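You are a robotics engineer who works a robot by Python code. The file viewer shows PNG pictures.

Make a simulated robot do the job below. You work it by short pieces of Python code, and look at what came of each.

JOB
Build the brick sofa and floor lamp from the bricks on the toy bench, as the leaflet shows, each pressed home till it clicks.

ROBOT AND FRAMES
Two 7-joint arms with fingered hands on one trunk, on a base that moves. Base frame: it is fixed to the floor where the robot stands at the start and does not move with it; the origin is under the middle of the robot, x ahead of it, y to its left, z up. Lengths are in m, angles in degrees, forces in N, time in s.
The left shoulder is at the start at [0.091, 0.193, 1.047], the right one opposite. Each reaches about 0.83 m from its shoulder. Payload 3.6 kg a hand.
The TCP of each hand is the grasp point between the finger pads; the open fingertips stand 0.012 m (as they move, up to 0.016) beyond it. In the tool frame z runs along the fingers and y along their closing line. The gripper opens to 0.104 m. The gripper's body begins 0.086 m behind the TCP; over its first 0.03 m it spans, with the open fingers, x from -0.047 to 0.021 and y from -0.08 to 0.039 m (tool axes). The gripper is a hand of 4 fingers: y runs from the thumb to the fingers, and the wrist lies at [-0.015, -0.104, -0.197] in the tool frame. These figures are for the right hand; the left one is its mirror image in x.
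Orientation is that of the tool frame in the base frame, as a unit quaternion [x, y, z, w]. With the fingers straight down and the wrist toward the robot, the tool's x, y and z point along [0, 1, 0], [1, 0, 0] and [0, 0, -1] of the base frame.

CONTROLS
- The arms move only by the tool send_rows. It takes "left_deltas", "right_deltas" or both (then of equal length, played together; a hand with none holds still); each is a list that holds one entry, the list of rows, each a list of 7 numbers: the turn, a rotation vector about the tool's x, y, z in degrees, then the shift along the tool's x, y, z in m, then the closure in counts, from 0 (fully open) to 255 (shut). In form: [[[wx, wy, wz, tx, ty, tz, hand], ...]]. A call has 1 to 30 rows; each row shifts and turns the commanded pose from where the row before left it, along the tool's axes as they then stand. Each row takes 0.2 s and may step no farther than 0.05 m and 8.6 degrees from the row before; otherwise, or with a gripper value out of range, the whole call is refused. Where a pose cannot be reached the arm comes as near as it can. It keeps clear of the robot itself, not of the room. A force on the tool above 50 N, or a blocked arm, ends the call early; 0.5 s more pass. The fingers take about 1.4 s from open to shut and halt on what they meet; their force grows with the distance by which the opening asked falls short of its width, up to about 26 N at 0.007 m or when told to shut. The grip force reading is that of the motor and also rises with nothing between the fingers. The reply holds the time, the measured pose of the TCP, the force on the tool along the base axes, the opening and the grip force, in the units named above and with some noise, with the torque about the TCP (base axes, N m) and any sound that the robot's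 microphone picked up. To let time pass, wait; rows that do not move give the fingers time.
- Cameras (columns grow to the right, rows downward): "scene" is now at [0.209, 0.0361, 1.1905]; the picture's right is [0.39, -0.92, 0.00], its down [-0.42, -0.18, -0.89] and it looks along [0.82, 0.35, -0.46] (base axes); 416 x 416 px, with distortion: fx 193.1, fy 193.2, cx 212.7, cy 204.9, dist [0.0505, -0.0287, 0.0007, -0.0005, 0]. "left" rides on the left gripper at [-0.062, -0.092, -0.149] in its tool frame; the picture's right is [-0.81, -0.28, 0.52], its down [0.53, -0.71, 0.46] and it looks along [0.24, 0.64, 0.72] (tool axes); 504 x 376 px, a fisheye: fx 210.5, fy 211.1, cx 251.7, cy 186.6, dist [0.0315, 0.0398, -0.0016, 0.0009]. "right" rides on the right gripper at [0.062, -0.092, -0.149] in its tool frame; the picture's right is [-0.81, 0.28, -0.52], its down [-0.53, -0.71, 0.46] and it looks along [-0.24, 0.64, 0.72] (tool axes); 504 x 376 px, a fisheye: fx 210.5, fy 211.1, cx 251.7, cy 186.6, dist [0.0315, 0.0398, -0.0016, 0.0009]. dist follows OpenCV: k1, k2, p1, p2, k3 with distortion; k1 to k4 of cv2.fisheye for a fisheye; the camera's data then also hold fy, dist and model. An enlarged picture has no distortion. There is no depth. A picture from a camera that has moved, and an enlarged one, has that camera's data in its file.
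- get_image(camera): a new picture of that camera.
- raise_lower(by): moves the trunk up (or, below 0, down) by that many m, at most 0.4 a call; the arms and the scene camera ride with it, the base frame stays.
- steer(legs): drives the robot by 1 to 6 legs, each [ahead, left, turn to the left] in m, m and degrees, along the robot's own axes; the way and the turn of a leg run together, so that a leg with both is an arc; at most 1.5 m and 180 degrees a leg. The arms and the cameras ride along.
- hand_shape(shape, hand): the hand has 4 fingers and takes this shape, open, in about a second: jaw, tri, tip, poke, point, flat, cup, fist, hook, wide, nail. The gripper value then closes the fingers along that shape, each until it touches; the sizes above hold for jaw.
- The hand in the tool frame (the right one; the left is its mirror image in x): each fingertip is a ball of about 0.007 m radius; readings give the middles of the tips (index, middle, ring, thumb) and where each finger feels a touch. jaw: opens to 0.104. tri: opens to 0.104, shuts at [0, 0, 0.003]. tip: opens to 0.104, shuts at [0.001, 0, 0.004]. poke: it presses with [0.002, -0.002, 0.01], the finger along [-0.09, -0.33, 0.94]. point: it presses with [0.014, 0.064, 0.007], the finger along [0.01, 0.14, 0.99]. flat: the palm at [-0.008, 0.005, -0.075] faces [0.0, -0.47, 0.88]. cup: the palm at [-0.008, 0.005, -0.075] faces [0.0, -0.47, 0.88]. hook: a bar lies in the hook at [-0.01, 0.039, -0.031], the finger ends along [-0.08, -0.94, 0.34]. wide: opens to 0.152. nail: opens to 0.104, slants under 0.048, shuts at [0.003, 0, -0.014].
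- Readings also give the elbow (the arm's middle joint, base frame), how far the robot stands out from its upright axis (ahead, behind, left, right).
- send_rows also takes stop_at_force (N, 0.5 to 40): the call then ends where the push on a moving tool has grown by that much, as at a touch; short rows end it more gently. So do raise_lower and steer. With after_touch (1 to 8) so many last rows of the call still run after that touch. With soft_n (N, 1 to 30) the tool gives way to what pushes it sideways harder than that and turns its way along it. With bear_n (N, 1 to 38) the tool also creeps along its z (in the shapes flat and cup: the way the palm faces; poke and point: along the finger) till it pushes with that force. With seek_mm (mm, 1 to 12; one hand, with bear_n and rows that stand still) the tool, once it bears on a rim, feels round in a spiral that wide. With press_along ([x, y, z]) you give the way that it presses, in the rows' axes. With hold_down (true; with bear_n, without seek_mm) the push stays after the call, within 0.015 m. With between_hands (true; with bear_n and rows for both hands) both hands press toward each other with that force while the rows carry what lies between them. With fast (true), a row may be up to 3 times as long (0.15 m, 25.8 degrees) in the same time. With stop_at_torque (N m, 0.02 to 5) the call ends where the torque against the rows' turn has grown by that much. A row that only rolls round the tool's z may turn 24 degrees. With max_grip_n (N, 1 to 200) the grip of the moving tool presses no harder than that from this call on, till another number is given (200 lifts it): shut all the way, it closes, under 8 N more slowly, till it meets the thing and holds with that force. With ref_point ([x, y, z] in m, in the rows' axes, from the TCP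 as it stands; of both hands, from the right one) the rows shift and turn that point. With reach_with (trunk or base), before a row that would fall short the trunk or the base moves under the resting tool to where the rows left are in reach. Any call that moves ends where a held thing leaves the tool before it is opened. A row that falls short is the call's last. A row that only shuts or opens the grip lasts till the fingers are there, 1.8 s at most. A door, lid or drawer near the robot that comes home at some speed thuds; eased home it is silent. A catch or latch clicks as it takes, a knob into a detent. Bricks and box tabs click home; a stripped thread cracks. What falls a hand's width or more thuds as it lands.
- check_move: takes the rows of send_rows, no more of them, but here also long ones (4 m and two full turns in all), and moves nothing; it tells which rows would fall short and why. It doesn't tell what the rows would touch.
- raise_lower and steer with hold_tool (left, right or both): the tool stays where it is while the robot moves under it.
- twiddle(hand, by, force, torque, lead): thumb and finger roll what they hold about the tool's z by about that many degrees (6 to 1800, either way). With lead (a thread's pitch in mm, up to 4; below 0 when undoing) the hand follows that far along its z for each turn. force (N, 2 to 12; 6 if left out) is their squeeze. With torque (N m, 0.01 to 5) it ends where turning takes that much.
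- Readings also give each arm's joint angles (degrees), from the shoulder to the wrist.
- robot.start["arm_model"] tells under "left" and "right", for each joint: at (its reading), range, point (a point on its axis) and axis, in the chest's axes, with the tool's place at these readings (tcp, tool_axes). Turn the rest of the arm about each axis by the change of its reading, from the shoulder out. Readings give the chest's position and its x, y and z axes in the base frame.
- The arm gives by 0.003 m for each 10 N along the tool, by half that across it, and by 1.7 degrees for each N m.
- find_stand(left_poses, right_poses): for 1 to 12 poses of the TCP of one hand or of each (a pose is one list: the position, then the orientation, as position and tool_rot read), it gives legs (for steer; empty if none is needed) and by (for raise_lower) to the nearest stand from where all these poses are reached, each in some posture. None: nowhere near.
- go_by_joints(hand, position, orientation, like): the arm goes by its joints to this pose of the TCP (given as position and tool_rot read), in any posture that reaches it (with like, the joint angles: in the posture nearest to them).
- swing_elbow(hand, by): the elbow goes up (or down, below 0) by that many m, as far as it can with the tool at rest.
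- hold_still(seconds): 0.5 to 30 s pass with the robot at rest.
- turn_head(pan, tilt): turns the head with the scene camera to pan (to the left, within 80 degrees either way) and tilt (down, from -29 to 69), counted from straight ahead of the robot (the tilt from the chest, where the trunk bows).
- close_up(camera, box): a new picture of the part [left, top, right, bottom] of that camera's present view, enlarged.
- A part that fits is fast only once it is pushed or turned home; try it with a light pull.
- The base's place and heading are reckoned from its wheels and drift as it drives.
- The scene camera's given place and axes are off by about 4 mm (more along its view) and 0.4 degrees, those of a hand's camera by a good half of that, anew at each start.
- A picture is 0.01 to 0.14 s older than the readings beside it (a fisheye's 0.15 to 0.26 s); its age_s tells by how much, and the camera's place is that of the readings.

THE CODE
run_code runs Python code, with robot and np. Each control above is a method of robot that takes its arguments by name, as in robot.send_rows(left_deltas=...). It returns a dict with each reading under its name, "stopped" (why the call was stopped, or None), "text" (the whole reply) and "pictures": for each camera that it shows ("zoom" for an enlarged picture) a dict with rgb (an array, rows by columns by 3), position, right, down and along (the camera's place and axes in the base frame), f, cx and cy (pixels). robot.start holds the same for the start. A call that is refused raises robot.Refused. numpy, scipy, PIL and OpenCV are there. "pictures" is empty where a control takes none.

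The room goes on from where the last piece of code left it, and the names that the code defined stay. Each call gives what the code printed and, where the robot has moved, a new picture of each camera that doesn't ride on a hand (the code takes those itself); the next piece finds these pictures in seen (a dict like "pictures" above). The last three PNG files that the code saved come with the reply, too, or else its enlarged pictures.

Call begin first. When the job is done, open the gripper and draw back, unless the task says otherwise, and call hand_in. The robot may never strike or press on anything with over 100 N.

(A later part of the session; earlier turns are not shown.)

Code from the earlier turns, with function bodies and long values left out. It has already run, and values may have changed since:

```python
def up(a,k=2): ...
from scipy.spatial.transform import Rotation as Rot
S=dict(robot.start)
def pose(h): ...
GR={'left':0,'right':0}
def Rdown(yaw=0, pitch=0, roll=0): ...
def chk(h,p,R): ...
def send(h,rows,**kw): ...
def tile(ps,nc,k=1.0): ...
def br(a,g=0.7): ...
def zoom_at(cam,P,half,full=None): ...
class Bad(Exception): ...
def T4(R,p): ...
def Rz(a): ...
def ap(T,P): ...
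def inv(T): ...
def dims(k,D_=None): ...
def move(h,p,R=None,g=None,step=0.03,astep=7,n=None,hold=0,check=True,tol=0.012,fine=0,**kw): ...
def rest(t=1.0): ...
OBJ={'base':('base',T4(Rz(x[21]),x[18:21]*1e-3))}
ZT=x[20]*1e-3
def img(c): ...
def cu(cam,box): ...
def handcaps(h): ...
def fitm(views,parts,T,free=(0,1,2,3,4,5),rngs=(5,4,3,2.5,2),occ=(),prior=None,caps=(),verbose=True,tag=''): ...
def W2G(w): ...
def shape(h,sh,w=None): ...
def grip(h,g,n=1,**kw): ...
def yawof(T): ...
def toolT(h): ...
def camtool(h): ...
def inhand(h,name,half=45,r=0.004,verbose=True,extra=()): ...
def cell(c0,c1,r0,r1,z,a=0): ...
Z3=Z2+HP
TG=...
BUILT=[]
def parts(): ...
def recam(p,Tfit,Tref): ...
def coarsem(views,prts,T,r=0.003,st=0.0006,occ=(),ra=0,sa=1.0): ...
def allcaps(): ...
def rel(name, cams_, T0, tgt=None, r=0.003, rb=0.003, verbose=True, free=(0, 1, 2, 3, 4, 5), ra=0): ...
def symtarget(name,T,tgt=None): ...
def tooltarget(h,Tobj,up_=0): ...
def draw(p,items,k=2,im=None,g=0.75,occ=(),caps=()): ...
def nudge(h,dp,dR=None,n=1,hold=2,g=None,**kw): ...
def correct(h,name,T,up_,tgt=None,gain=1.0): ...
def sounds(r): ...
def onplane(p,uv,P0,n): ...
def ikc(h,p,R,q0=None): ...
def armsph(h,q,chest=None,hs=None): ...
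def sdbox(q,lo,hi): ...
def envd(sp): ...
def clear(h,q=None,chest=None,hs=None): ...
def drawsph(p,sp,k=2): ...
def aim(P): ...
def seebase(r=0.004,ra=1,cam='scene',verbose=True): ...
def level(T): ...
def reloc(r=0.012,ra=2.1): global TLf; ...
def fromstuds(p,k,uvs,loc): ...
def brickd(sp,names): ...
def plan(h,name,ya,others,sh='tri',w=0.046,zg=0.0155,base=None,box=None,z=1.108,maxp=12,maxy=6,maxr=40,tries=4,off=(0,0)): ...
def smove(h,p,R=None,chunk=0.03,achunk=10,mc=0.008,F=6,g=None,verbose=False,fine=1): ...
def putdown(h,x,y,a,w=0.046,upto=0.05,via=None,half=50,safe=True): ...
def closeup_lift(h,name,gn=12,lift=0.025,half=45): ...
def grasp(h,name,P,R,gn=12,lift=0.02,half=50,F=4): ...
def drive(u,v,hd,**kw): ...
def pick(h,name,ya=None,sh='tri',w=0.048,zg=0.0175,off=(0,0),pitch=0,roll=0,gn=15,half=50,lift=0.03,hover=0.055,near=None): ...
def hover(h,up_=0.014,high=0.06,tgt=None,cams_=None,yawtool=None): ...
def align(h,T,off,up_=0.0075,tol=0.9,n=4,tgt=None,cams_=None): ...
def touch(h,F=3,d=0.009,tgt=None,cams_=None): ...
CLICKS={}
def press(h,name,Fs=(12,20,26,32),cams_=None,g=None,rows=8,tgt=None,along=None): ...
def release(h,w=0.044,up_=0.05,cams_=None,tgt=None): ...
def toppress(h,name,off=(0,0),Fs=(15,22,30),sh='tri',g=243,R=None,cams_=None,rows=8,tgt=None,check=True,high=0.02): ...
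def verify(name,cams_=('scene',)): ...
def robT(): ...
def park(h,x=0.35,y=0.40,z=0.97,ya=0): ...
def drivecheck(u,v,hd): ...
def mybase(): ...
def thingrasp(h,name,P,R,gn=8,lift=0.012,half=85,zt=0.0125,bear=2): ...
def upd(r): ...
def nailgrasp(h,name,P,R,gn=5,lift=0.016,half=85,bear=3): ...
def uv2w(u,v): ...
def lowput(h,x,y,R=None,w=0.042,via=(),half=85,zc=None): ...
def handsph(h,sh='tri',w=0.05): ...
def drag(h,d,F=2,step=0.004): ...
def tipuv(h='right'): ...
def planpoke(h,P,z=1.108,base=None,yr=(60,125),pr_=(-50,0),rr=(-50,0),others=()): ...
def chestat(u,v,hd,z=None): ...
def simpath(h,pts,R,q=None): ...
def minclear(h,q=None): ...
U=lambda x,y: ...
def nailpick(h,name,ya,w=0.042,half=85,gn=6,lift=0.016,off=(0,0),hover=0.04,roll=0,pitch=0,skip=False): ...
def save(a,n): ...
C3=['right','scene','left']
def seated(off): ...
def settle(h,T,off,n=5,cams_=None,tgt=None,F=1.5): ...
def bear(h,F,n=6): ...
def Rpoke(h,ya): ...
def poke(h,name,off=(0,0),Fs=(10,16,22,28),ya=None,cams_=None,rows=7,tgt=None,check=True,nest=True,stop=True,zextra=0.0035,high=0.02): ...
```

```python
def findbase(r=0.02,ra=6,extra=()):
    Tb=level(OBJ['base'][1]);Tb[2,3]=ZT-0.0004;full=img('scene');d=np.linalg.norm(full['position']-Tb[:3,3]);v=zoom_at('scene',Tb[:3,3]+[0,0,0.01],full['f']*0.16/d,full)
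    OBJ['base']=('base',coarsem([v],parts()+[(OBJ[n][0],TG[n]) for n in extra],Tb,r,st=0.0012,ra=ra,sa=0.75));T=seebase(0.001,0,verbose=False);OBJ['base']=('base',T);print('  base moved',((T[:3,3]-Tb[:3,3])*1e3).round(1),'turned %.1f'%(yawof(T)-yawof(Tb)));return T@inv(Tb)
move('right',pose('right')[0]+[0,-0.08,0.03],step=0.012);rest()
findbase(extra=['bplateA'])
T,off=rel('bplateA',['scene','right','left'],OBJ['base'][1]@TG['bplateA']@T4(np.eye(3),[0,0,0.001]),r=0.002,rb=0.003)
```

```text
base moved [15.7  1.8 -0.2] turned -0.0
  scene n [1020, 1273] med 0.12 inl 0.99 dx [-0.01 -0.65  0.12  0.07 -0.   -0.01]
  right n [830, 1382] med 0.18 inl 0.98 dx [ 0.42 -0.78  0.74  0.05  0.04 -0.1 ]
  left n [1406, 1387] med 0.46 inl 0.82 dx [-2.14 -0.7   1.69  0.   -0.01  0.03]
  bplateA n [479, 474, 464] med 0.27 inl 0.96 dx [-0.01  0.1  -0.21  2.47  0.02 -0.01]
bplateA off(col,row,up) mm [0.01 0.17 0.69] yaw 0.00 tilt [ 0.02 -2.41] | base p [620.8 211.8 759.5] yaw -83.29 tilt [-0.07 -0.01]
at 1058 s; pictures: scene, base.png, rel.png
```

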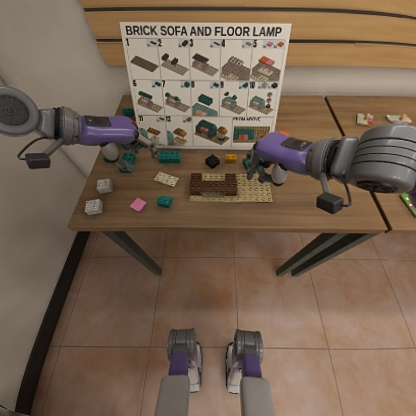

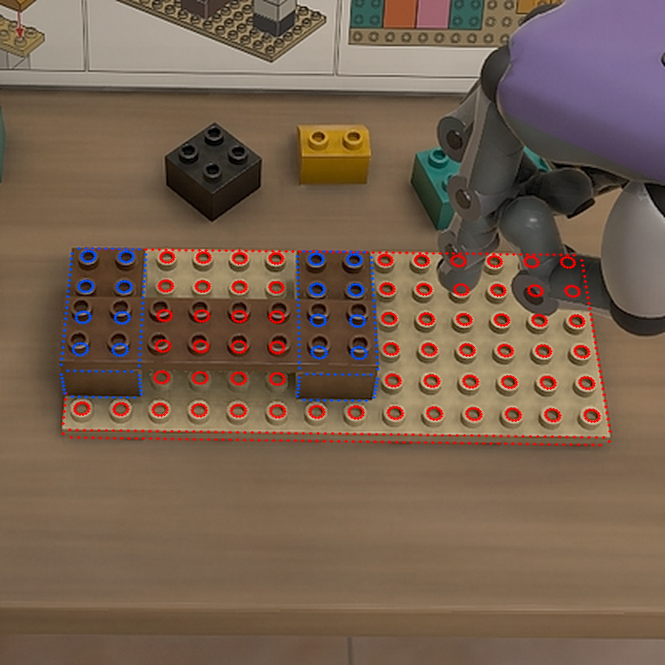

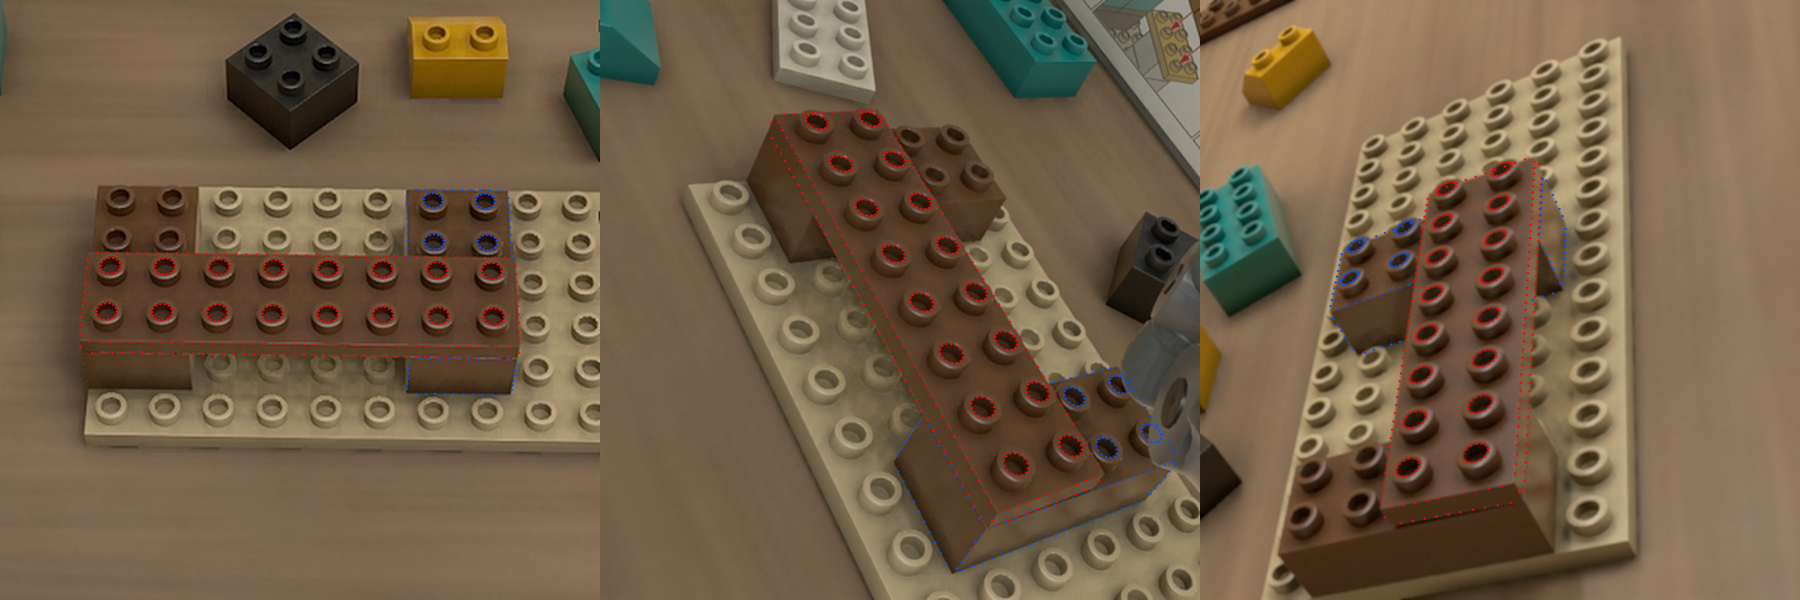

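```python
import inspect
def poke(h,name,off=(0,0),Fs=(10,16,22,28),ya=None,cams_=None,rows=7,tgt=None,check=True,stop=True,zextra=0.0035,high=0.02,sh='poke',pitch=0):
    # off: where the push should act on the brick's top
    k=OBJ[name][0];Tt=OBJ['base'][1]@(TG[name] if tgt is None else tgt);ya=(50 if h=='right' else -40) if ya is None else ya;sx=1 if h=='right' else -1
    R=Rpoke(h,ya) if sh=='poke' else Rdown(ya,pitch);tv=R@(np.array([0.0035*sx,0.001,0.011]) if sh=='poke' else np.array([0.001*sx,0,0.0115]))
    Pc=ap(Tt,[off[0],off[1],dims(k)[2]+0.0004+zextra+(0.0035 if k!='tile' else 0)]);p0=pose(h)[0]
    if S[h+'_shape']!=sh or (sh!='poke' and GR[h]!=255):
        if p0[2]<Pc[2]+0.035: move(h,[p0[0],p0[1],Pc[2]+0.035],step=0.008)
        shape(h,sh)
        if sh!='poke': grip(h,255,max_grip_n=200)
        rest(0.5)
    p0=pose(h)[0];Ph=Pc-tv+[0,0,high];zt=max(p0[2],Ph[2])
    if zt>p0[2]+0.002: move(h,[p0[0],p0[1],zt],step=0.008)
    smove(h,[Ph[0],Ph[1],zt],R,chunk=0.06,achunk=16,fine=0);move(h,Pc-tv+[0,0,0.006],R,step=0.005,stop_at_force=3)
    oc=[(k,OBJ[name][1])] if name not in BUILT else ()
    for i in range(3):
        rest(0.8);full=img(h);v=zoom_at(h,Pc,70,full);Tf=coarsem([v],parts(),OBJ['base'][1],0.004,occ=oc);Tf=fitm([v],parts(),Tf,free=(0,1,2,5),caps=allcaps(),occ=oc,prior=[0,0,0.5,0,0,0],verbose=False)
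        s_=ap(Tf@inv(OBJ['base'][1]),Pc)-Pc;e=Pc+(s_ if np.linalg.norm(s_)<0.006 else 0)-(pose(h)[0]+tv);e[2]=0;print('  finger off',(e*1e3).round(1))
        if np.linalg.norm(e)<0.001 or i==2: break
        nudge(h,e*0.7)
    r=nudge(h,[0,0,-0.017],n=14,hold=0,stop_at_force=2.5);print('touch',bool(r['stopped']),((pose(h)[0]+tv-Pc)*1e3).round(1),r.get('heard'))
    if not r['stopped']: raise Bad('no touch')
    z0=pose(h)[0][2]
    for F in Fs:
        r=bear(h,F,rows);print('    ',S.get(h+'_touch'))
        if r.get('heard'): CLICKS.setdefault(name,[]).append((r['heard'],F))
        if r['stopped'] or (stop and r.get('heard')) or z0-pose(h)[0][2]>0.0065+zextra*0.5: break
    r=bear(h,4,6)
    if r.get('heard'): CLICKS.setdefault(name,[]).append((r['heard'],0))
    r=nudge(h,[0,0,0.012],n=8,hold=0);r2=nudge(h,[0,0,0.035],n=4,hold=0);rest(0.8)
    if r.get('heard') or r2.get('heard'): print('heard on lift',r.get('heard'),r2.get('heard'))
    if check:
        M=findbase(0.016,3,extra=[name] if name not in BUILT else [])
        return rel(name,cams_ or ['scene',h],OBJ['base'][1]@TG[name]@T4(Rz(0),[0,0,0.0008]),tgt,r=0.002,rb=0.003,verbose=False)
T,off=poke('right','bplateA',off=(0.0,0.003),cams_=['scene','right','left'],Fs=(10,16,22,28),zextra=0.001)
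```

```text
smove ok; least clearance 171 mm [ 96.  47. -79. 125.  38. -45.  47.]
  finger off [1.9 0.8 0. ]
  finger off [-0.7 -2.6  0. ]
  finger off [-0.9 -0.1  0. ]
touch True [-0.6 -1.4  0.4] None
bear 10 dz -0.5 [-0.45, -0.98, 8.45] None None 0.0
     [[-0.0018, 0.0023, 0.0098], None, None, None]
bear 16 dz -0.1 [-1.3, -2.78, 14.8] None None 0.0
     [[-0.0019, 0.0032, 0.0098], None, None, None]
bear 22 dz -0.1 [-1.52, -3.51, 21.51] None None 0.0
     [[-0.002, 0.0035, 0.0102], None, None, None]
bear 28 dz 0.9 [1.42, -1.35, 27.2] None None 0.0
     [[-0.0006, 0.0016, 0.0088], None, None, None]
bear 4 dz -1.5 [0.86, 0.82, 7.72] None None 0.0
  base moved [-1.4  2.2 -0.2] turned -0.2
bplateA off(col,row,up) mm [-0.01  0.12  0.25] yaw 0.06 tilt [0.07 0.56] | base p [619.7 214.1 759.1] yaw -83.46 tilt [-0.09 -0.02]
at 1084 s; pictures: scene, base.png, rel.png
```

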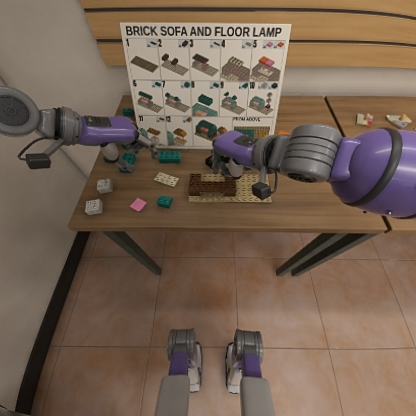

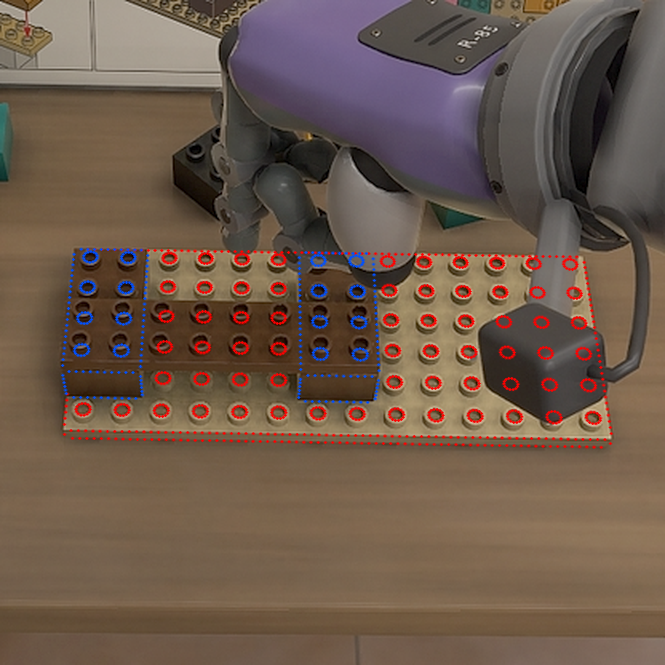

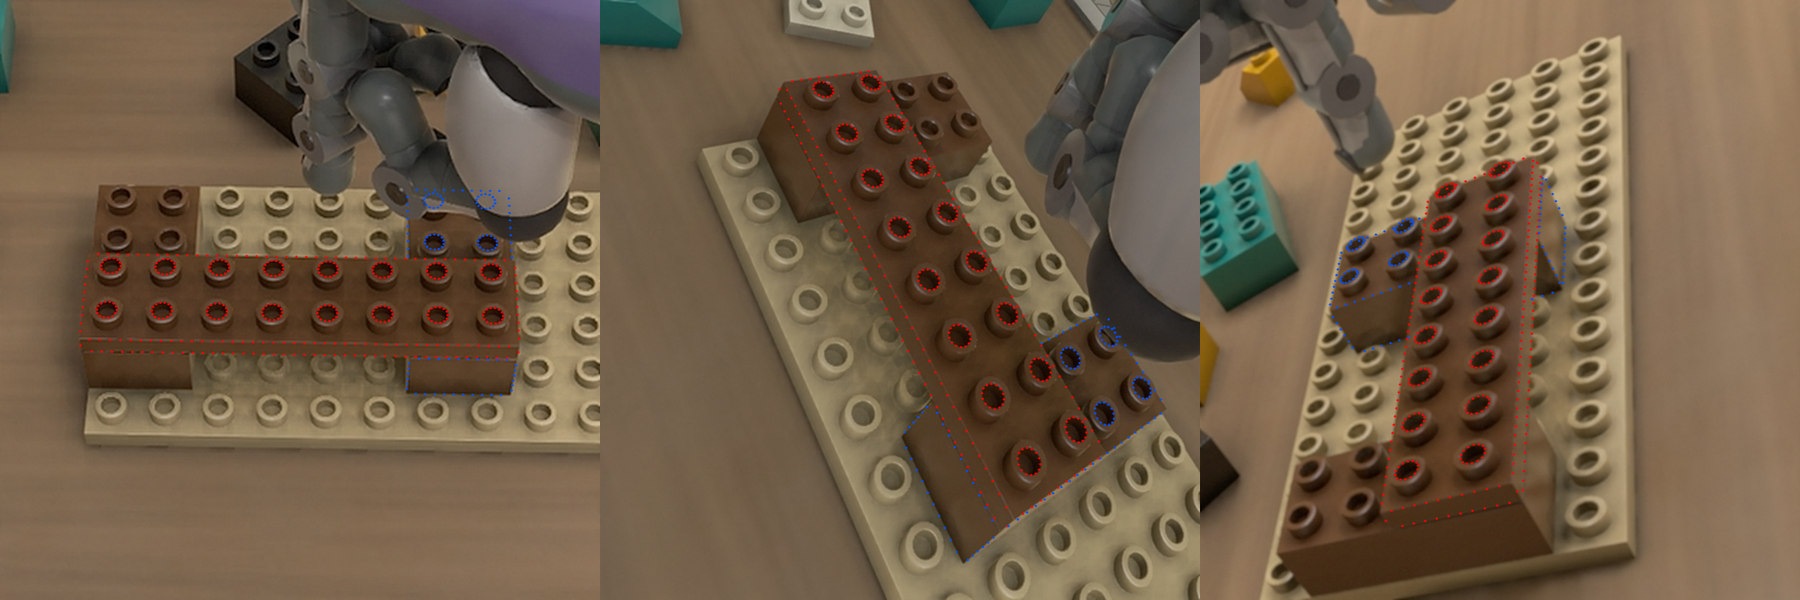

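```python
T,off=poke('right','bplateA',off=(0.0,-0.001),cams_=['scene','right','left'],Fs=(12,20,27,34),zextra=0.0,sh='tip',ya=7)
print(S['right_fingertips'])
```

```text
smove ok; least clearance 157 mm [  95.   22.  -75.  117.   31. -102.   80.]
  finger off [-1.6 -0.4  0. ]
  finger off [-1.6 -0.4  0. ]
  finger off [ 0.2 -0.   0. ]
touch True [-1.7 -1.4  2.4] None
bear 12 dz -1.0 [-1.91, -0.2, 10.87] click None 0.0
     None
bear 4 dz 0.6 [-0.99, 0.93, 5.17] None None 0.0
  base moved [-0.5 -1.2  0. ] turned 0.0
bplateA off(col,row,up) mm [-0.    0.13  0.11] yaw 0.02 tilt [ 0.09 -0.38] | base p [619.5 213.  759.4] yaw -83.44 tilt [-0.06  0.  ]
[[0.0018, 0.0055, 0.0039], [-0.0095, -0.0016, -0.0592], [-0.0248, -0.0032, -0.0661], [-0.0034, -0.0008, 0.0022]]
at 1112 s; pictures: scene, base.png, rel.png
```

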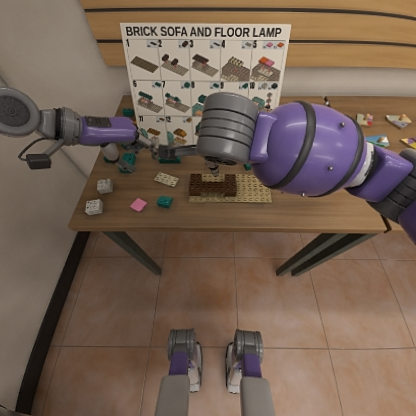

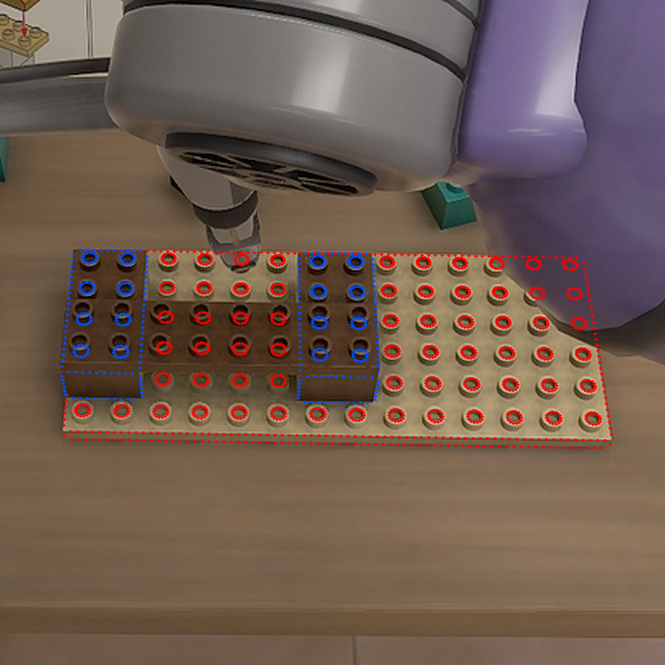

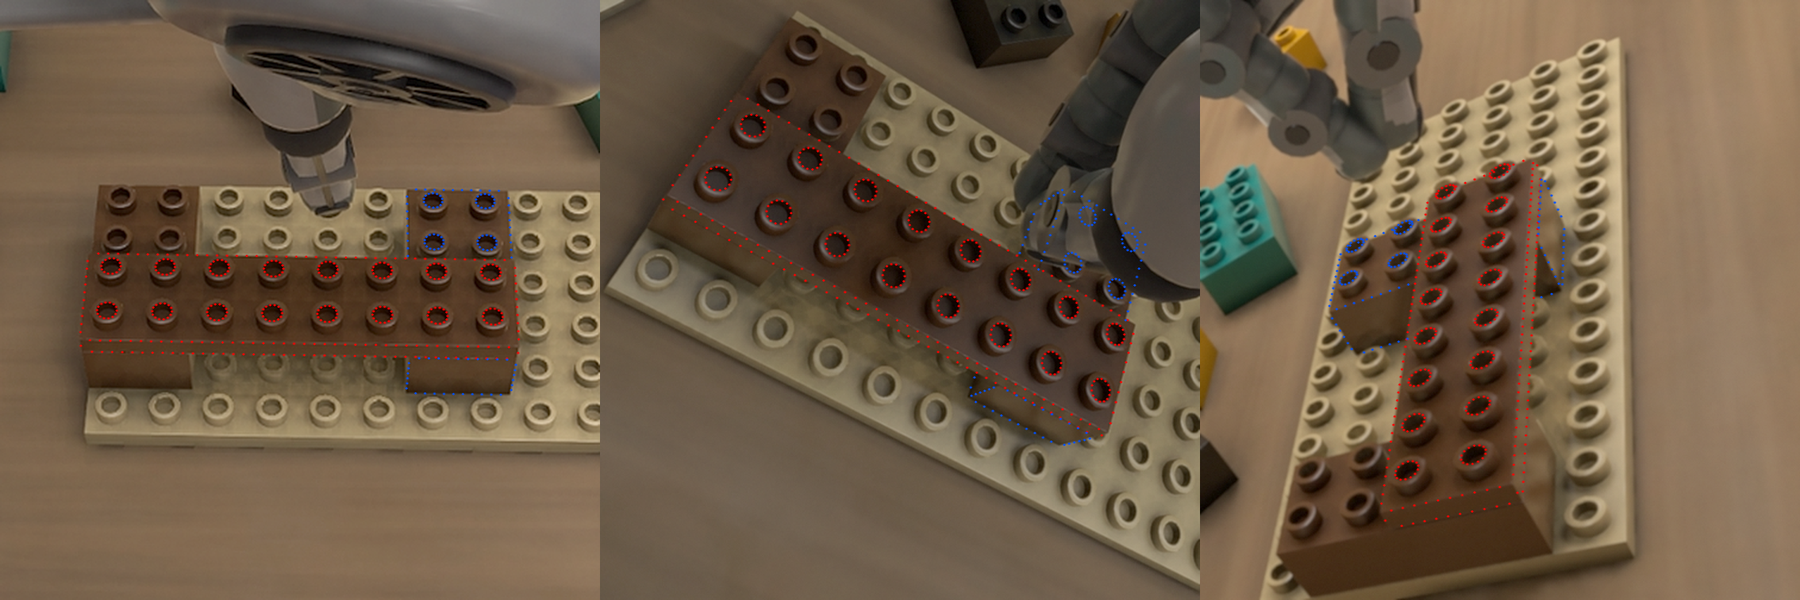

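```python
BUILT.append('bplateA');OBJ['bplateA']=('p28',OBJ['base'][1]@TG['bplateA'])
park('left',0.30,0.42,0.95,10);smove('right',[0.66,0.02,0.87],Rdown(60),chunk=0.06,achunk=16,fine=0);OBJ['base']=('base',seebase())
if drivecheck(-0.57,0.02,0)>0.03: drive(-0.57,0.02,0);reloc();print(mybase())
aim([0.75,0.0,0.77]);v=nailpick('right','bplateB',90)
```

```text
smove ok; least clearance 149 mm [ 93.  66. -62. 104.  92. -60. -21.]
  base n [1233, 1249] med 0.17 inl 0.98 dx [ 0.14 -0.38 -0.02 -0.02]
left {'board': 286.0, 'wedge': 301.0, 'wall': 507.0, 'table': 176.0, 'leftwall': 371.0}
right {'board': 147.0, 'wedge': 184.0, 'wall': 298.0, 'table': 99.0, 'leftwall': 1019.0}
drive None now u,v,hd [-0.574  0.022] 0.3 ['stops so far: 3']
  base n [1362, 1327] med 0.21 inl 0.98 dx [-0.03  0.18 -0.49 -0.01]
base z 0.7592816758769526
shift [-1.1  3.1  0. ] yaw 0.00
(np.float64(-0.5727833811050081), np.float64(0.018384588442472385), np.float64(0.2559651468443338))
smove ok; least clearance 146 mm [ 95.  49. -60.  80. 104. -76. -61.]
smove ok; least clearance 128 mm [ 91.  48. -62.  78. 103. -72. -65.]
coarse 0.48 0.0 [-2.4  0.  -0. ]
  bplateB n [313] med 0.21 inl 0.93 dx [-0.01 -0.26  0.17 -0.02]
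bplateB p [781.7 -89.  760.1] yaw 0.82 tilt [0. 0.]
smove ok; least clearance 94 mm [ 88.  46. -62.  74. 102. -69. -69.]
coarse 0.45 -0.0 [ 2.4  1.6 -0. ]
  bplateB n [274] med 0.17 inl 0.92 dx [-0.29 -0.77  1.2   0.01]
bplateB p [783.8 -88.2 761.1] yaw 0.83 tilt [0. 0.]
  err [ 1.8  0.2 -7.8]
coarse 0.46 -0.0 [-2.4  0.  -0. ]
  bplateB n [284] med 0.17 inl 0.93 dx [ 0.38  0.13 -0.14 -0.03]
bplateB p [781.8 -88.1 761. ] yaw 0.80 tilt [0. 0.]
  err [-1.9 -0.8 -8.5]
coarse 0.45 -0.0 [-0.8 -1.6 -0. ]
  bplateB n [276] med 0.19 inl 0.92 dx [-0.12  0.44 -0.14  0.11]
bplateB p [780.9 -89.2 760.9] yaw 0.91 tilt [0. 0.]
  err [-0.3 -0.3 -6.6]
touch True [[0.0054, 0.0242, -0.006], None, None, None]
[-0.13, -0.01, 2.36] [[0.005, 0.0247, -0.0078], None, None, [-0.0025, -0.0225, -0.0072]]
width 0.0269 force 6.0 [[0.0004, 0.015, -0.0118], None, None, [0.0001, -0.0167, -0.0097]] ['stops so far: 3']
lifted: width 0.0257 6.2 [[-0.0009, 0.0151, -0.0089], None, None, [0.0004, -0.0167, -0.0093]] ['stops so far: 3']
coarse 0.35 2.5 [ 1.6 -0.8 -0.8]
  bplateB n [250] med 0.20 inl 0.95 dx [ 1.07  0.29 -0.61  1.76 -3.24 -2.36]
bplateB p [782.  -88.9 773.7] yaw 1.01 tilt [-3.16 -1.77] in tool [-2.2 -1.7 -6.8]
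at 1161 s; pictures: scene, base.png, look.png
```

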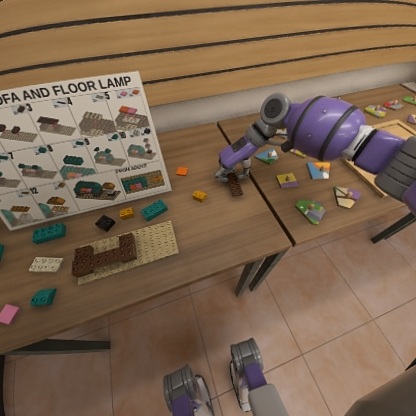

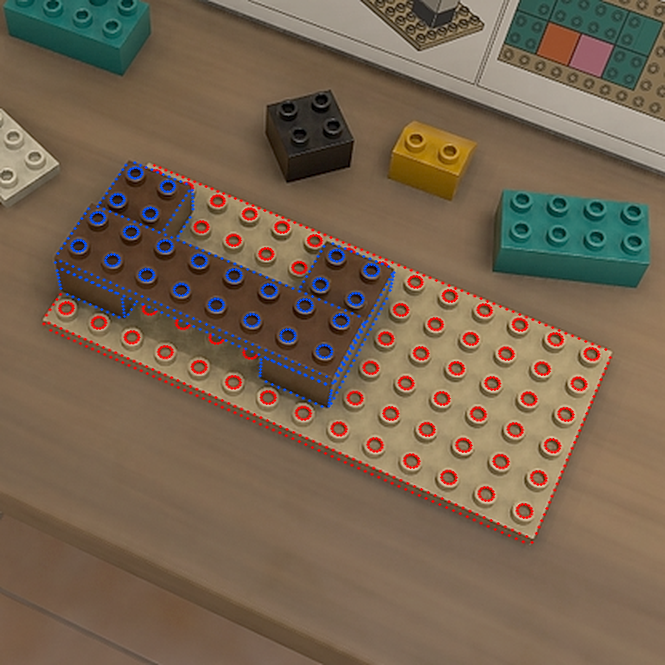

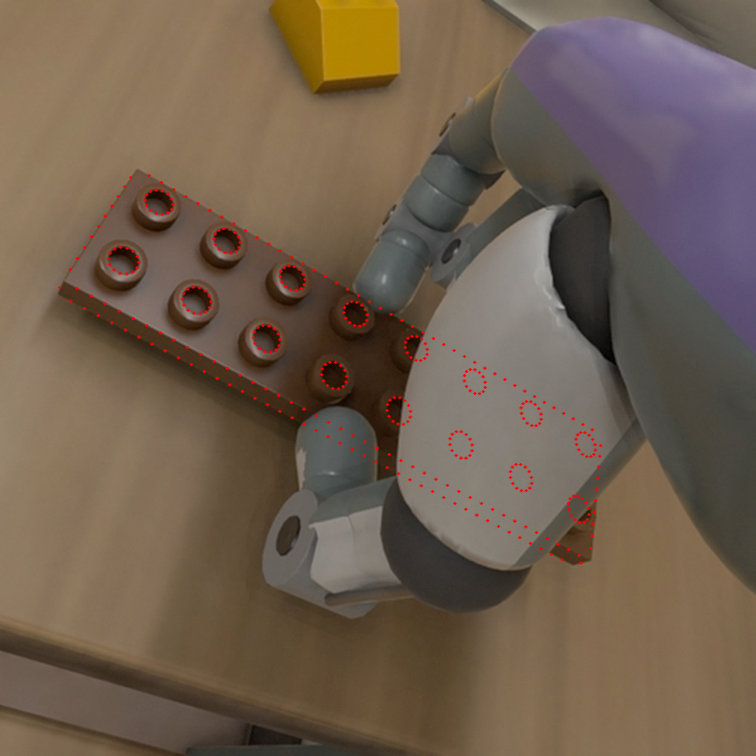

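```python
smove('right',pose('right')[0]+[0,0.01,0.06],Rdown(88,0,6),fine=0)
smove('right',list(uv2w(-0.04,-0.10))+[0.845],Rdown(15,0,10),chunk=0.06,achunk=15,fine=0);rest();v=inhand('right','bplateB',85,r=0.003)
if drivecheck(-0.65,0.17,0)>0.04:
    drive(-0.65,0.17,0,stop_at_force=20);reloc();print(mybase());v=inhand('right','bplateB',85,r=0.003)
    move('left',[0.60,0.43,0.86],Rdown(-55,-15),step=0.015,astep=4);aim([0.6,0.25,0.78])
    TT=cell(0,7,1,2,Z3)
    T,off=hover('right',up_=0.016,high=0.04,cams_=C3,tgt=TT)
    T,off=align('right',T,off,up_=0.008,cams_=C3,tgt=TT,tol=1.2)
```

```text
smove ok; least clearance 115 mm [ 94.  46. -60.  76. 104. -78. -58.]
smove ok; least clearance 98 mm [ 88.  51. -63. 117.  47. -69.  57.]
coarse 0.41 2.5 [ 0.   0.8 -2.4]
  bplateB n [248] med 0.16 inl 0.92 dx [ 0.4   0.    0.86 -0.46 -3.63 -1.49]
bplateB p [754.5  -8.4 850.7] yaw -73.69 tilt [ 0.08 -3.17] in tool [-2.7 -0.9 -5.3]
left {'board': 287.0, 'wedge': 302.0, 'wall': 509.0, 'table': 176.0, 'leftwall': 368.0}
right {'board': 76.0, 'wedge': 110.0, 'wall': 281.0, 'table': 74.0, 'leftwall': 919.0}
drive None now u,v,hd [-0.644  0.167] -0.3 ['stops so far: 3']
  base n [1242, 1264] med 0.16 inl 0.98 dx [ 0.12 -0.35 -0.03 -0.02]
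base z 0.75960170624414
shift [ 1. -3.  0.] yaw 0.05
(np.float64(-0.6446825358876833), np.float64(0.1702416514628339), np.float64(-0.39301097058822076))
coarse 0.45 0.0 [ 0.  -1.6  0. ]
  bplateB n [245] med 0.22 inl 0.91 dx [ 0.2   0.43 -0.28 -0.13  0.09 -0.05]
bplateB p [664.9 127.  850.2] yaw -74.14 tilt [ 0.25 -3.21] in tool [-2.9 -2.  -5. ]
smove ok; least clearance 122 mm [ 91.  24. -71. 121.  31. -98.  82.]
smove ok; least clearance 127 mm [ 87.  25. -74. 118.  26. -93.  83.]
  right n [585, 791] med 0.21 inl 0.95 dx [-0.65 -0.28  0.39  0.14  0.03 -0.06]
  scene n [622, 850] med 0.19 inl 0.95 dx [ 0.15  0.07 -0.66 -0.02  0.02  0.04]
  left n [672, 742] med 0.51 inl 0.84 dx [-1.33 -0.54  0.69 -0.04  0.09  0.06]
  bplateB n [244, 235, 353] med 0.46 inl 0.80 dx [ 1.05  0.27  0.53  1.16 -3.16 -0.17]
bplateB off(col,row,up) mm [-0.55  0.69 16.55] yaw -0.35 tilt [-3.24 -0.67] | base p [618.9 213.3 760.3] yaw -83.47 tilt [-0.13 -0.05]
  asked [-0.68 -0.36 -8.43] got [ -2.5   0.7 -10.5] rot asked [3.15 1.04 0.34] got [3.21 1.11 0.11]
bplateB off(col,row,up) mm [-1.25 -0.99  7.53] yaw -2.32 tilt [ 0.35 -0.07] | base p [618.  213.6 759.9] yaw -83.36 tilt [-0.07 -0.08]
  asked [ 1.03 -1.09  0.45] got [ 1.4  0.1 -0.1] rot asked [-0.36  0.02  2.32] got [0.06 0.08 2.78]
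bplateB off(col,row,up) mm [-0.06  0.45  6.67] yaw 2.71 tilt [-1.89  1.98] | base p [618.9 212.7 759.6] yaw -83.39 tilt [-0.07 -0.08]
at 1203 s; pictures: scene, base.png, look.png, rel.png
```

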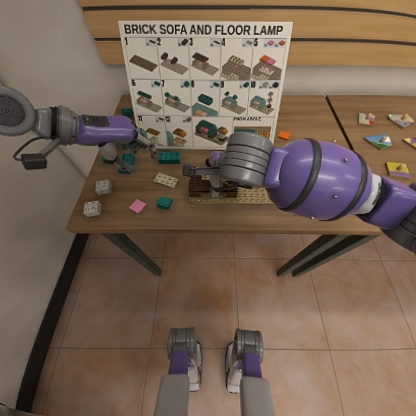

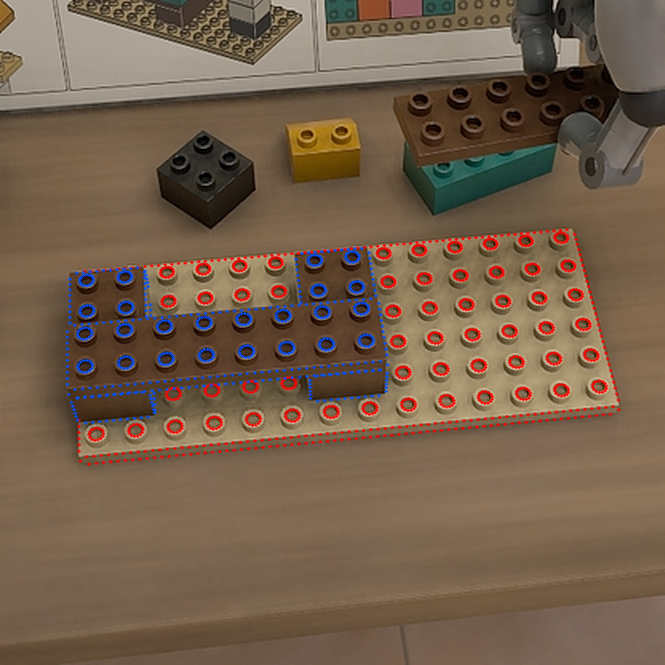

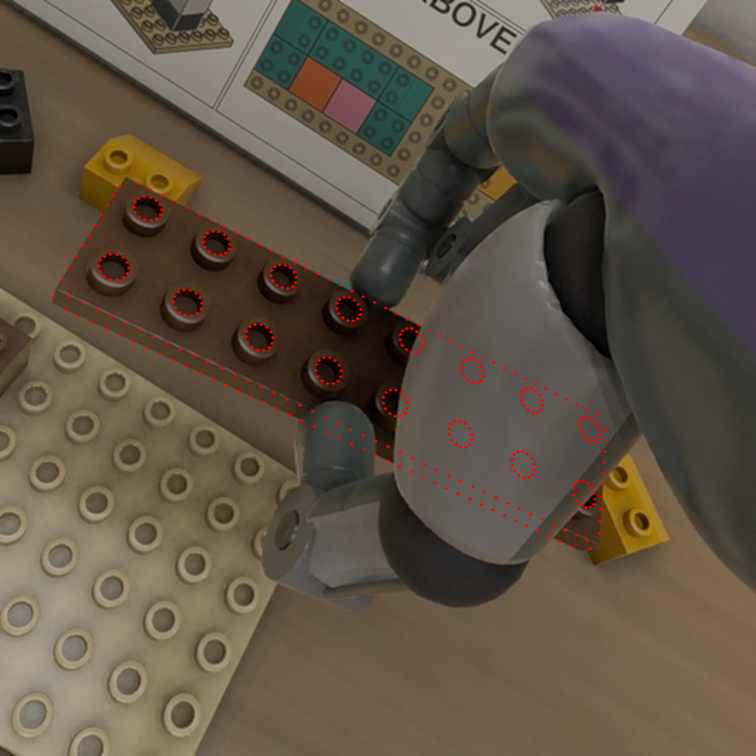

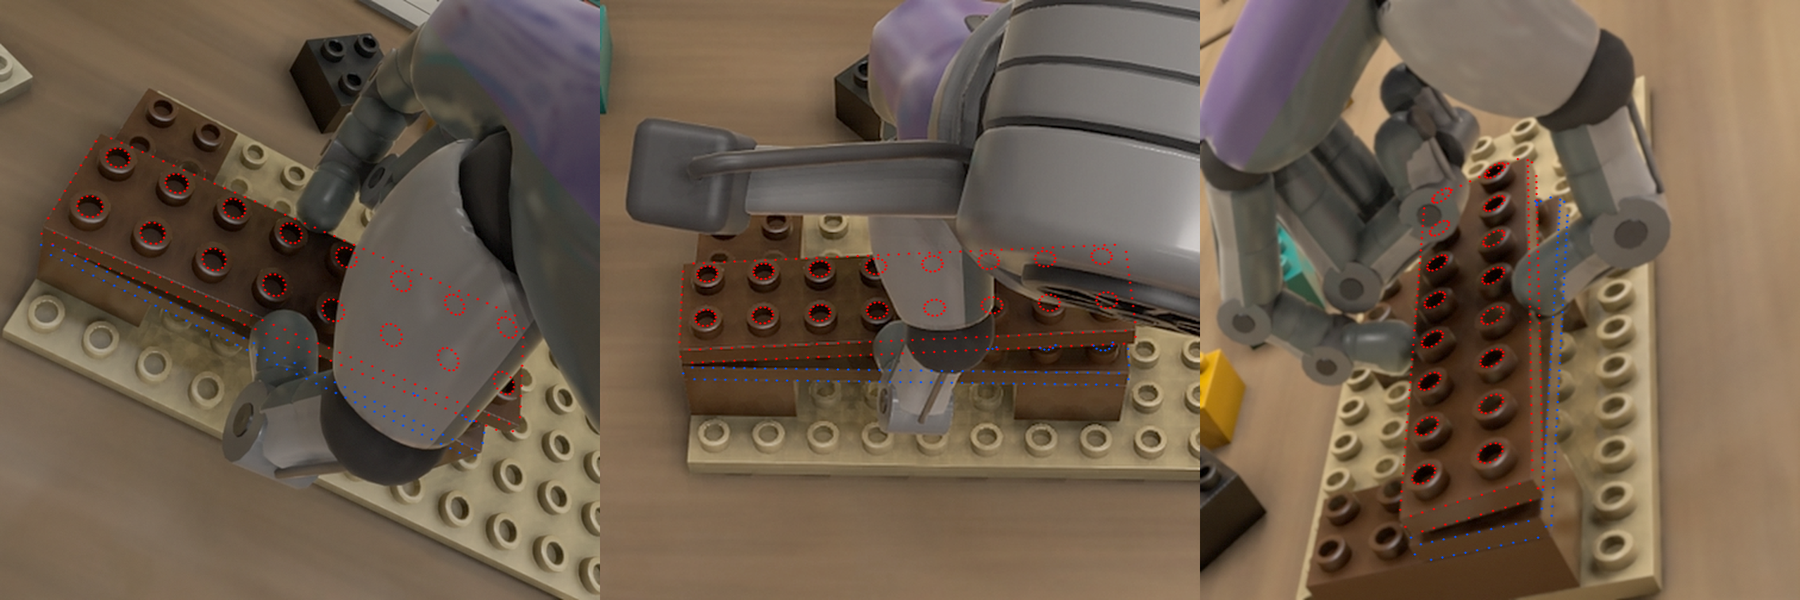

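```python
T,off=touch('right',F=1.5,d=0.007,cams_=C3,tgt=TT)
T,off=settle('right',T,off,n=2,cams_=C3,tgt=TT,F=1.0)
T,off=release('right',w=0.04,up_=0.05,cams_=C3,tgt=TT)
print(chk('right',T[:3,3]+[0,0,0.06],Rdown(96.6)))
```

```text
touch True [-0.14, 0.05, 0.35] None
bplateB off(col,row,up) mm [0.31 0.54 4.4 ] yaw 1.94 tilt [0.14 0.63] | base p [618.2 212.9 759.5] yaw -83.35 tilt [ 0.02 -0.03]
  slide [-0.36  0.15  0.  ] turn -1.9 [-0.27, 0.41, 1.26] None
bplateB off(col,row,up) mm [-0.04 -0.07  3.85] yaw -0.06 tilt [-0.08  0.62] | base p [618.8 213.1 760.7] yaw -83.24 tilt [ 0.03 -0.01]
None None
bplateB off(col,row,up) mm [0.03 0.03 3.7 ] yaw 0.05 tilt [0.04 0.14] | base p [618.7 213.1 761. ] yaw -83.20 tilt [0.03 0.03]
every row is in reach
right fingertips at the last pose, as now bent (base frame): [[0.593, 0.286, 0.87], [0.607, 0.257, 0.904], [0.623, 0.255, 0.912], [0.6, 0.232, 0.871]]
at 1212 s; pictures: scene, rel.png
```

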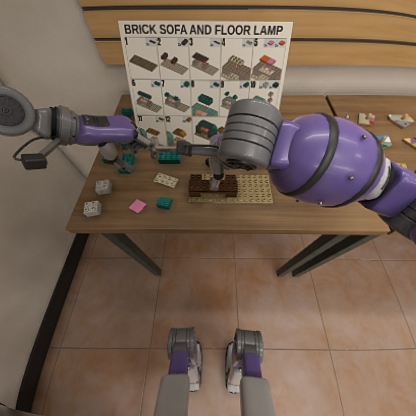

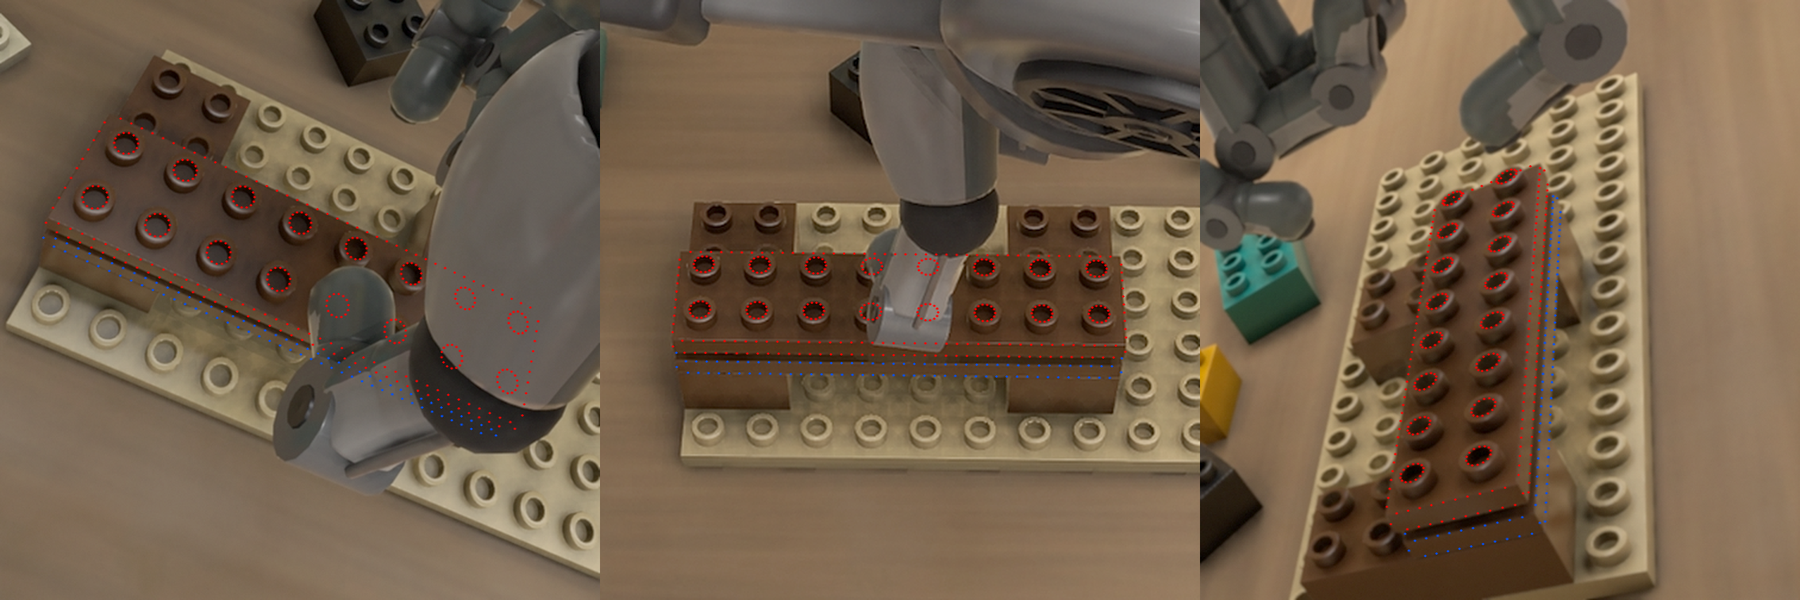

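```python
move('left',[0.57,0.48,0.87],Rdown(-55,-15),step=0.015,astep=4)
T=OBJ['bplateB'][1];ya=yawof(OBJ['base'][1])+180
smove('right',T[:3,3]+[0,0,0.07],Rdown(ya),chunk=0.06,achunk=16,fine=0);print(S['right_joint angles'])
shape('right','wide')
for g in(0,20,40,55):
    grip('right',g);rest(0.5);print(g,S['right_grip_width'],S['right_fingertips'])
grip('right',10);rest(0.8)
a=zoom_at('scene',pose('right')[0],55);save(br(up(a['rgb'],2)),'h.png')
```

```text
smove ok; least clearance 148 mm [101.  32. -70. 101.  90. -68. -28.]
[100.8, 31.7, -69.8, 101.2, 90.3, -68.1, -27.9]
0 0.152 [[0.0062, 0.0815, -0.0132], [-0.011, 0.0831, -0.0128], [-0.0274, 0.0834, -0.0174], [-0.0006, -0.0824, -0.0154]]
20 0.14 [[0.0059, 0.077, -0.0088], [-0.0111, 0.0764, -0.0078], [-0.0267, 0.0782, -0.0121], [0.0004, -0.0786, -0.0098]]
40 0.1275 [[0.0063, 0.0715, -0.0048], [-0.0104, 0.0717, -0.0026], [-0.0268, 0.0718, -0.0069], [-0.0005, -0.0706, -0.0048]]
55 0.1191 [[0.0057, 0.0657, -0.0019], [-0.0108, 0.0667, -0.0018], [-0.0266, 0.0672, -0.0039], [0.0003, -0.0676, -0.0025]]
at 1234 s; pictures: scene, h.png
```

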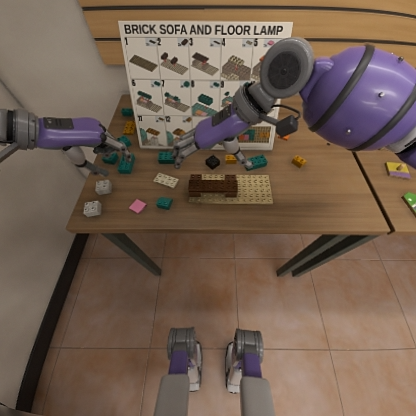

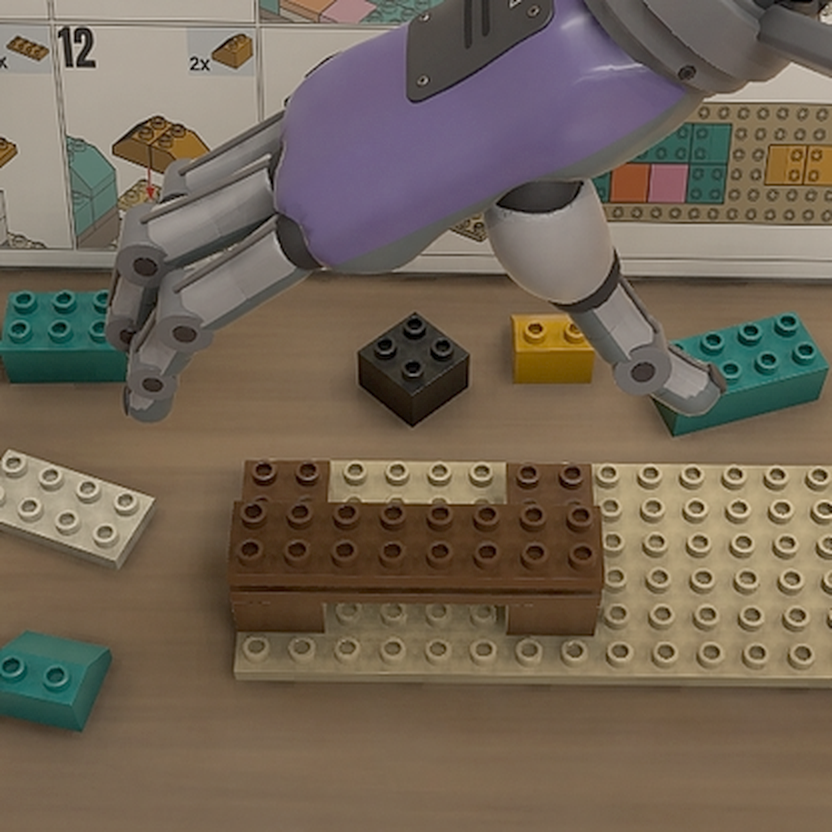

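```python
grip('right',42);rest(0.8);p,R=pose('right')
a=zoom_at('scene',p+R@[0,-0.05,-0.015],25);b=zoom_at('scene',p+R@[0,0.06,-0.015],25);ims=[]
for w in(a,b):
    im=br(up(w['rgb'],2));Tq=T4(R@np.array([[0,1,0],[1,0,0],[0,0,-1.]]).T,p+R@[-0.0025,0,-0.004+0.003]);ims.append(draw(w,[('p28',Tq)],2,im))
save(tile(ims,2),'h.png');print(S['right_fingertips'])
```

```text
[[0.0068, 0.07, -0.0036], [-0.0106, 0.071, -0.0027], [-0.0271, 0.0715, -0.0069], [-0.0004, -0.0714, -0.0042]]
at 1237 s; pictures: scene, h.png
```

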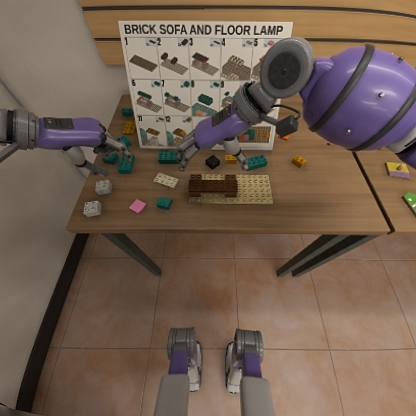

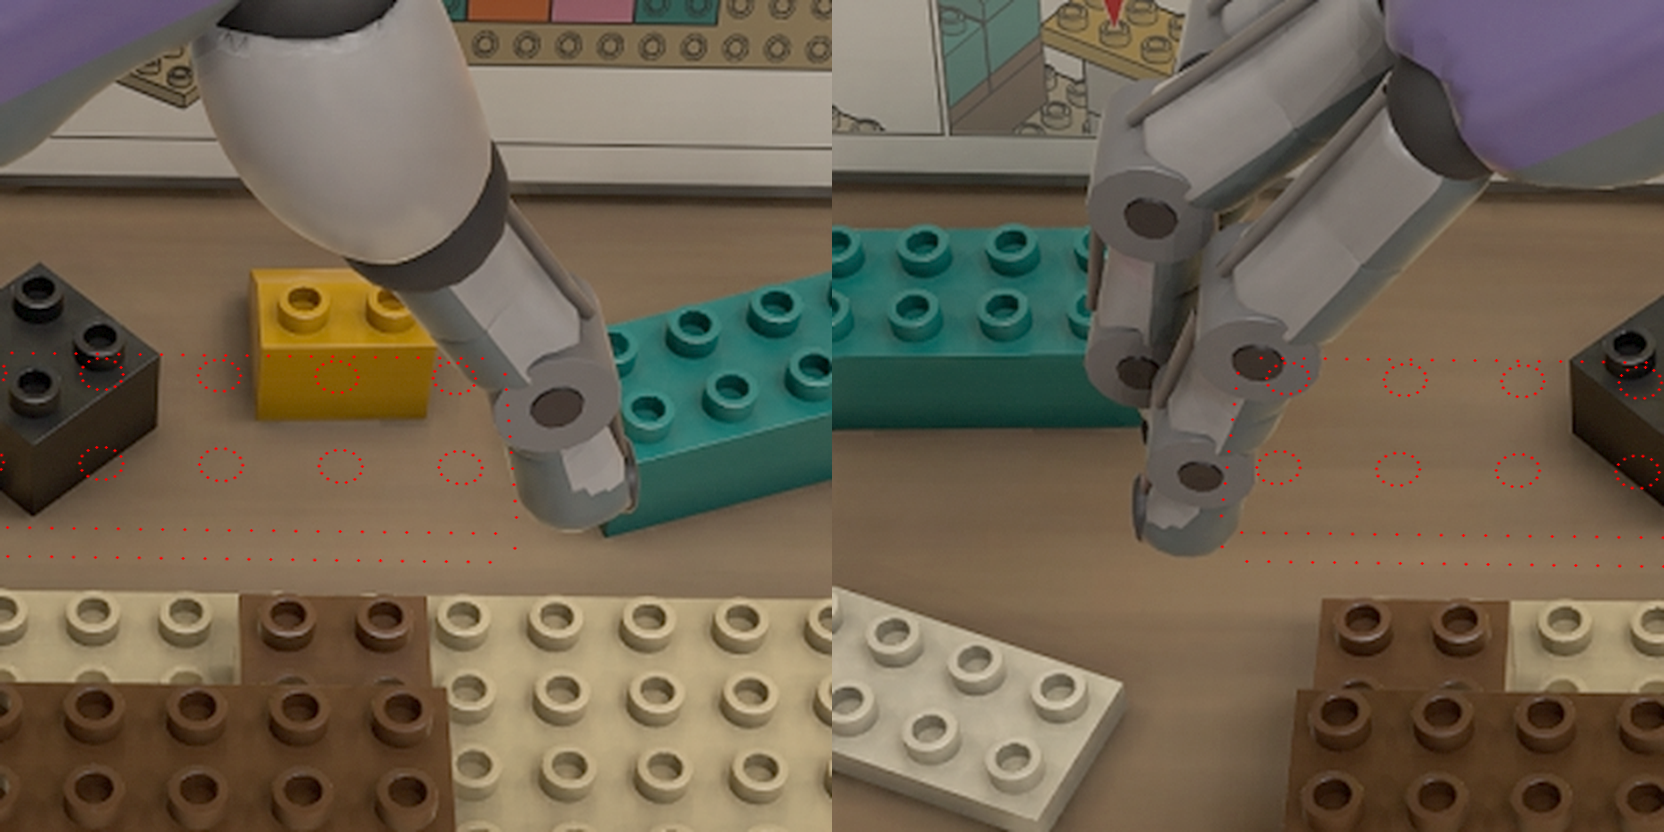

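```python
grip('right',24);T=OBJ['bplateB'][1];Rw=Rdown(ya);Pg=T[:3,3]+Rw@np.array([0.0025,0,0])+[0,0,0.0007]
smove('right',Pg+[0,0,0.02],Rw,F=3);rest()
T,off=rel('bplateB',['right','scene'],T,TT,r=0.003,rb=0.003,verbose=False);Pg=T[:3,3]+Rw@np.array([0.0025,0,0])+[0,0,0.0007];print((pose('right')[0]-Pg)*1e3)
r=move('right',Pg,Rw,step=0.003,stop_at_force=2);print(r['stopped'],(pose('right')[0]-Pg)*1e3,S.get('right_touch'));rest()
T,off=rel('bplateB',['right','scene'],T,TT,r=0.003,rb=0.003,verbose=False);print('in tool',ap(inv(toolT('right')),T[:3,3])*1e3)
```

```text
smove ok; least clearance 139 mm [ 96.  32. -72. 100.  86. -64. -31.]
bplateB off(col,row,up) mm [0.01 0.05 3.79] yaw -0.01 tilt [-0.03  0.48] | base p [619.5 213.5 759.7] yaw -83.35 tilt [0.06 0.04]
[-1.1802  1.0116 21.8475]
None [-0.1802 -0.8884  1.5475] None
bplateB off(col,row,up) mm [ 0.03 -0.02  3.84] yaw -0.03 tilt [-0.05  0.48] | base p [620.  215.1 760.3] yaw -83.25 tilt [ 0.05 -0.03]
in tool [-3.3005  2.2117  1.6334]
at 1245 s; pictures: scene, rel.png
```

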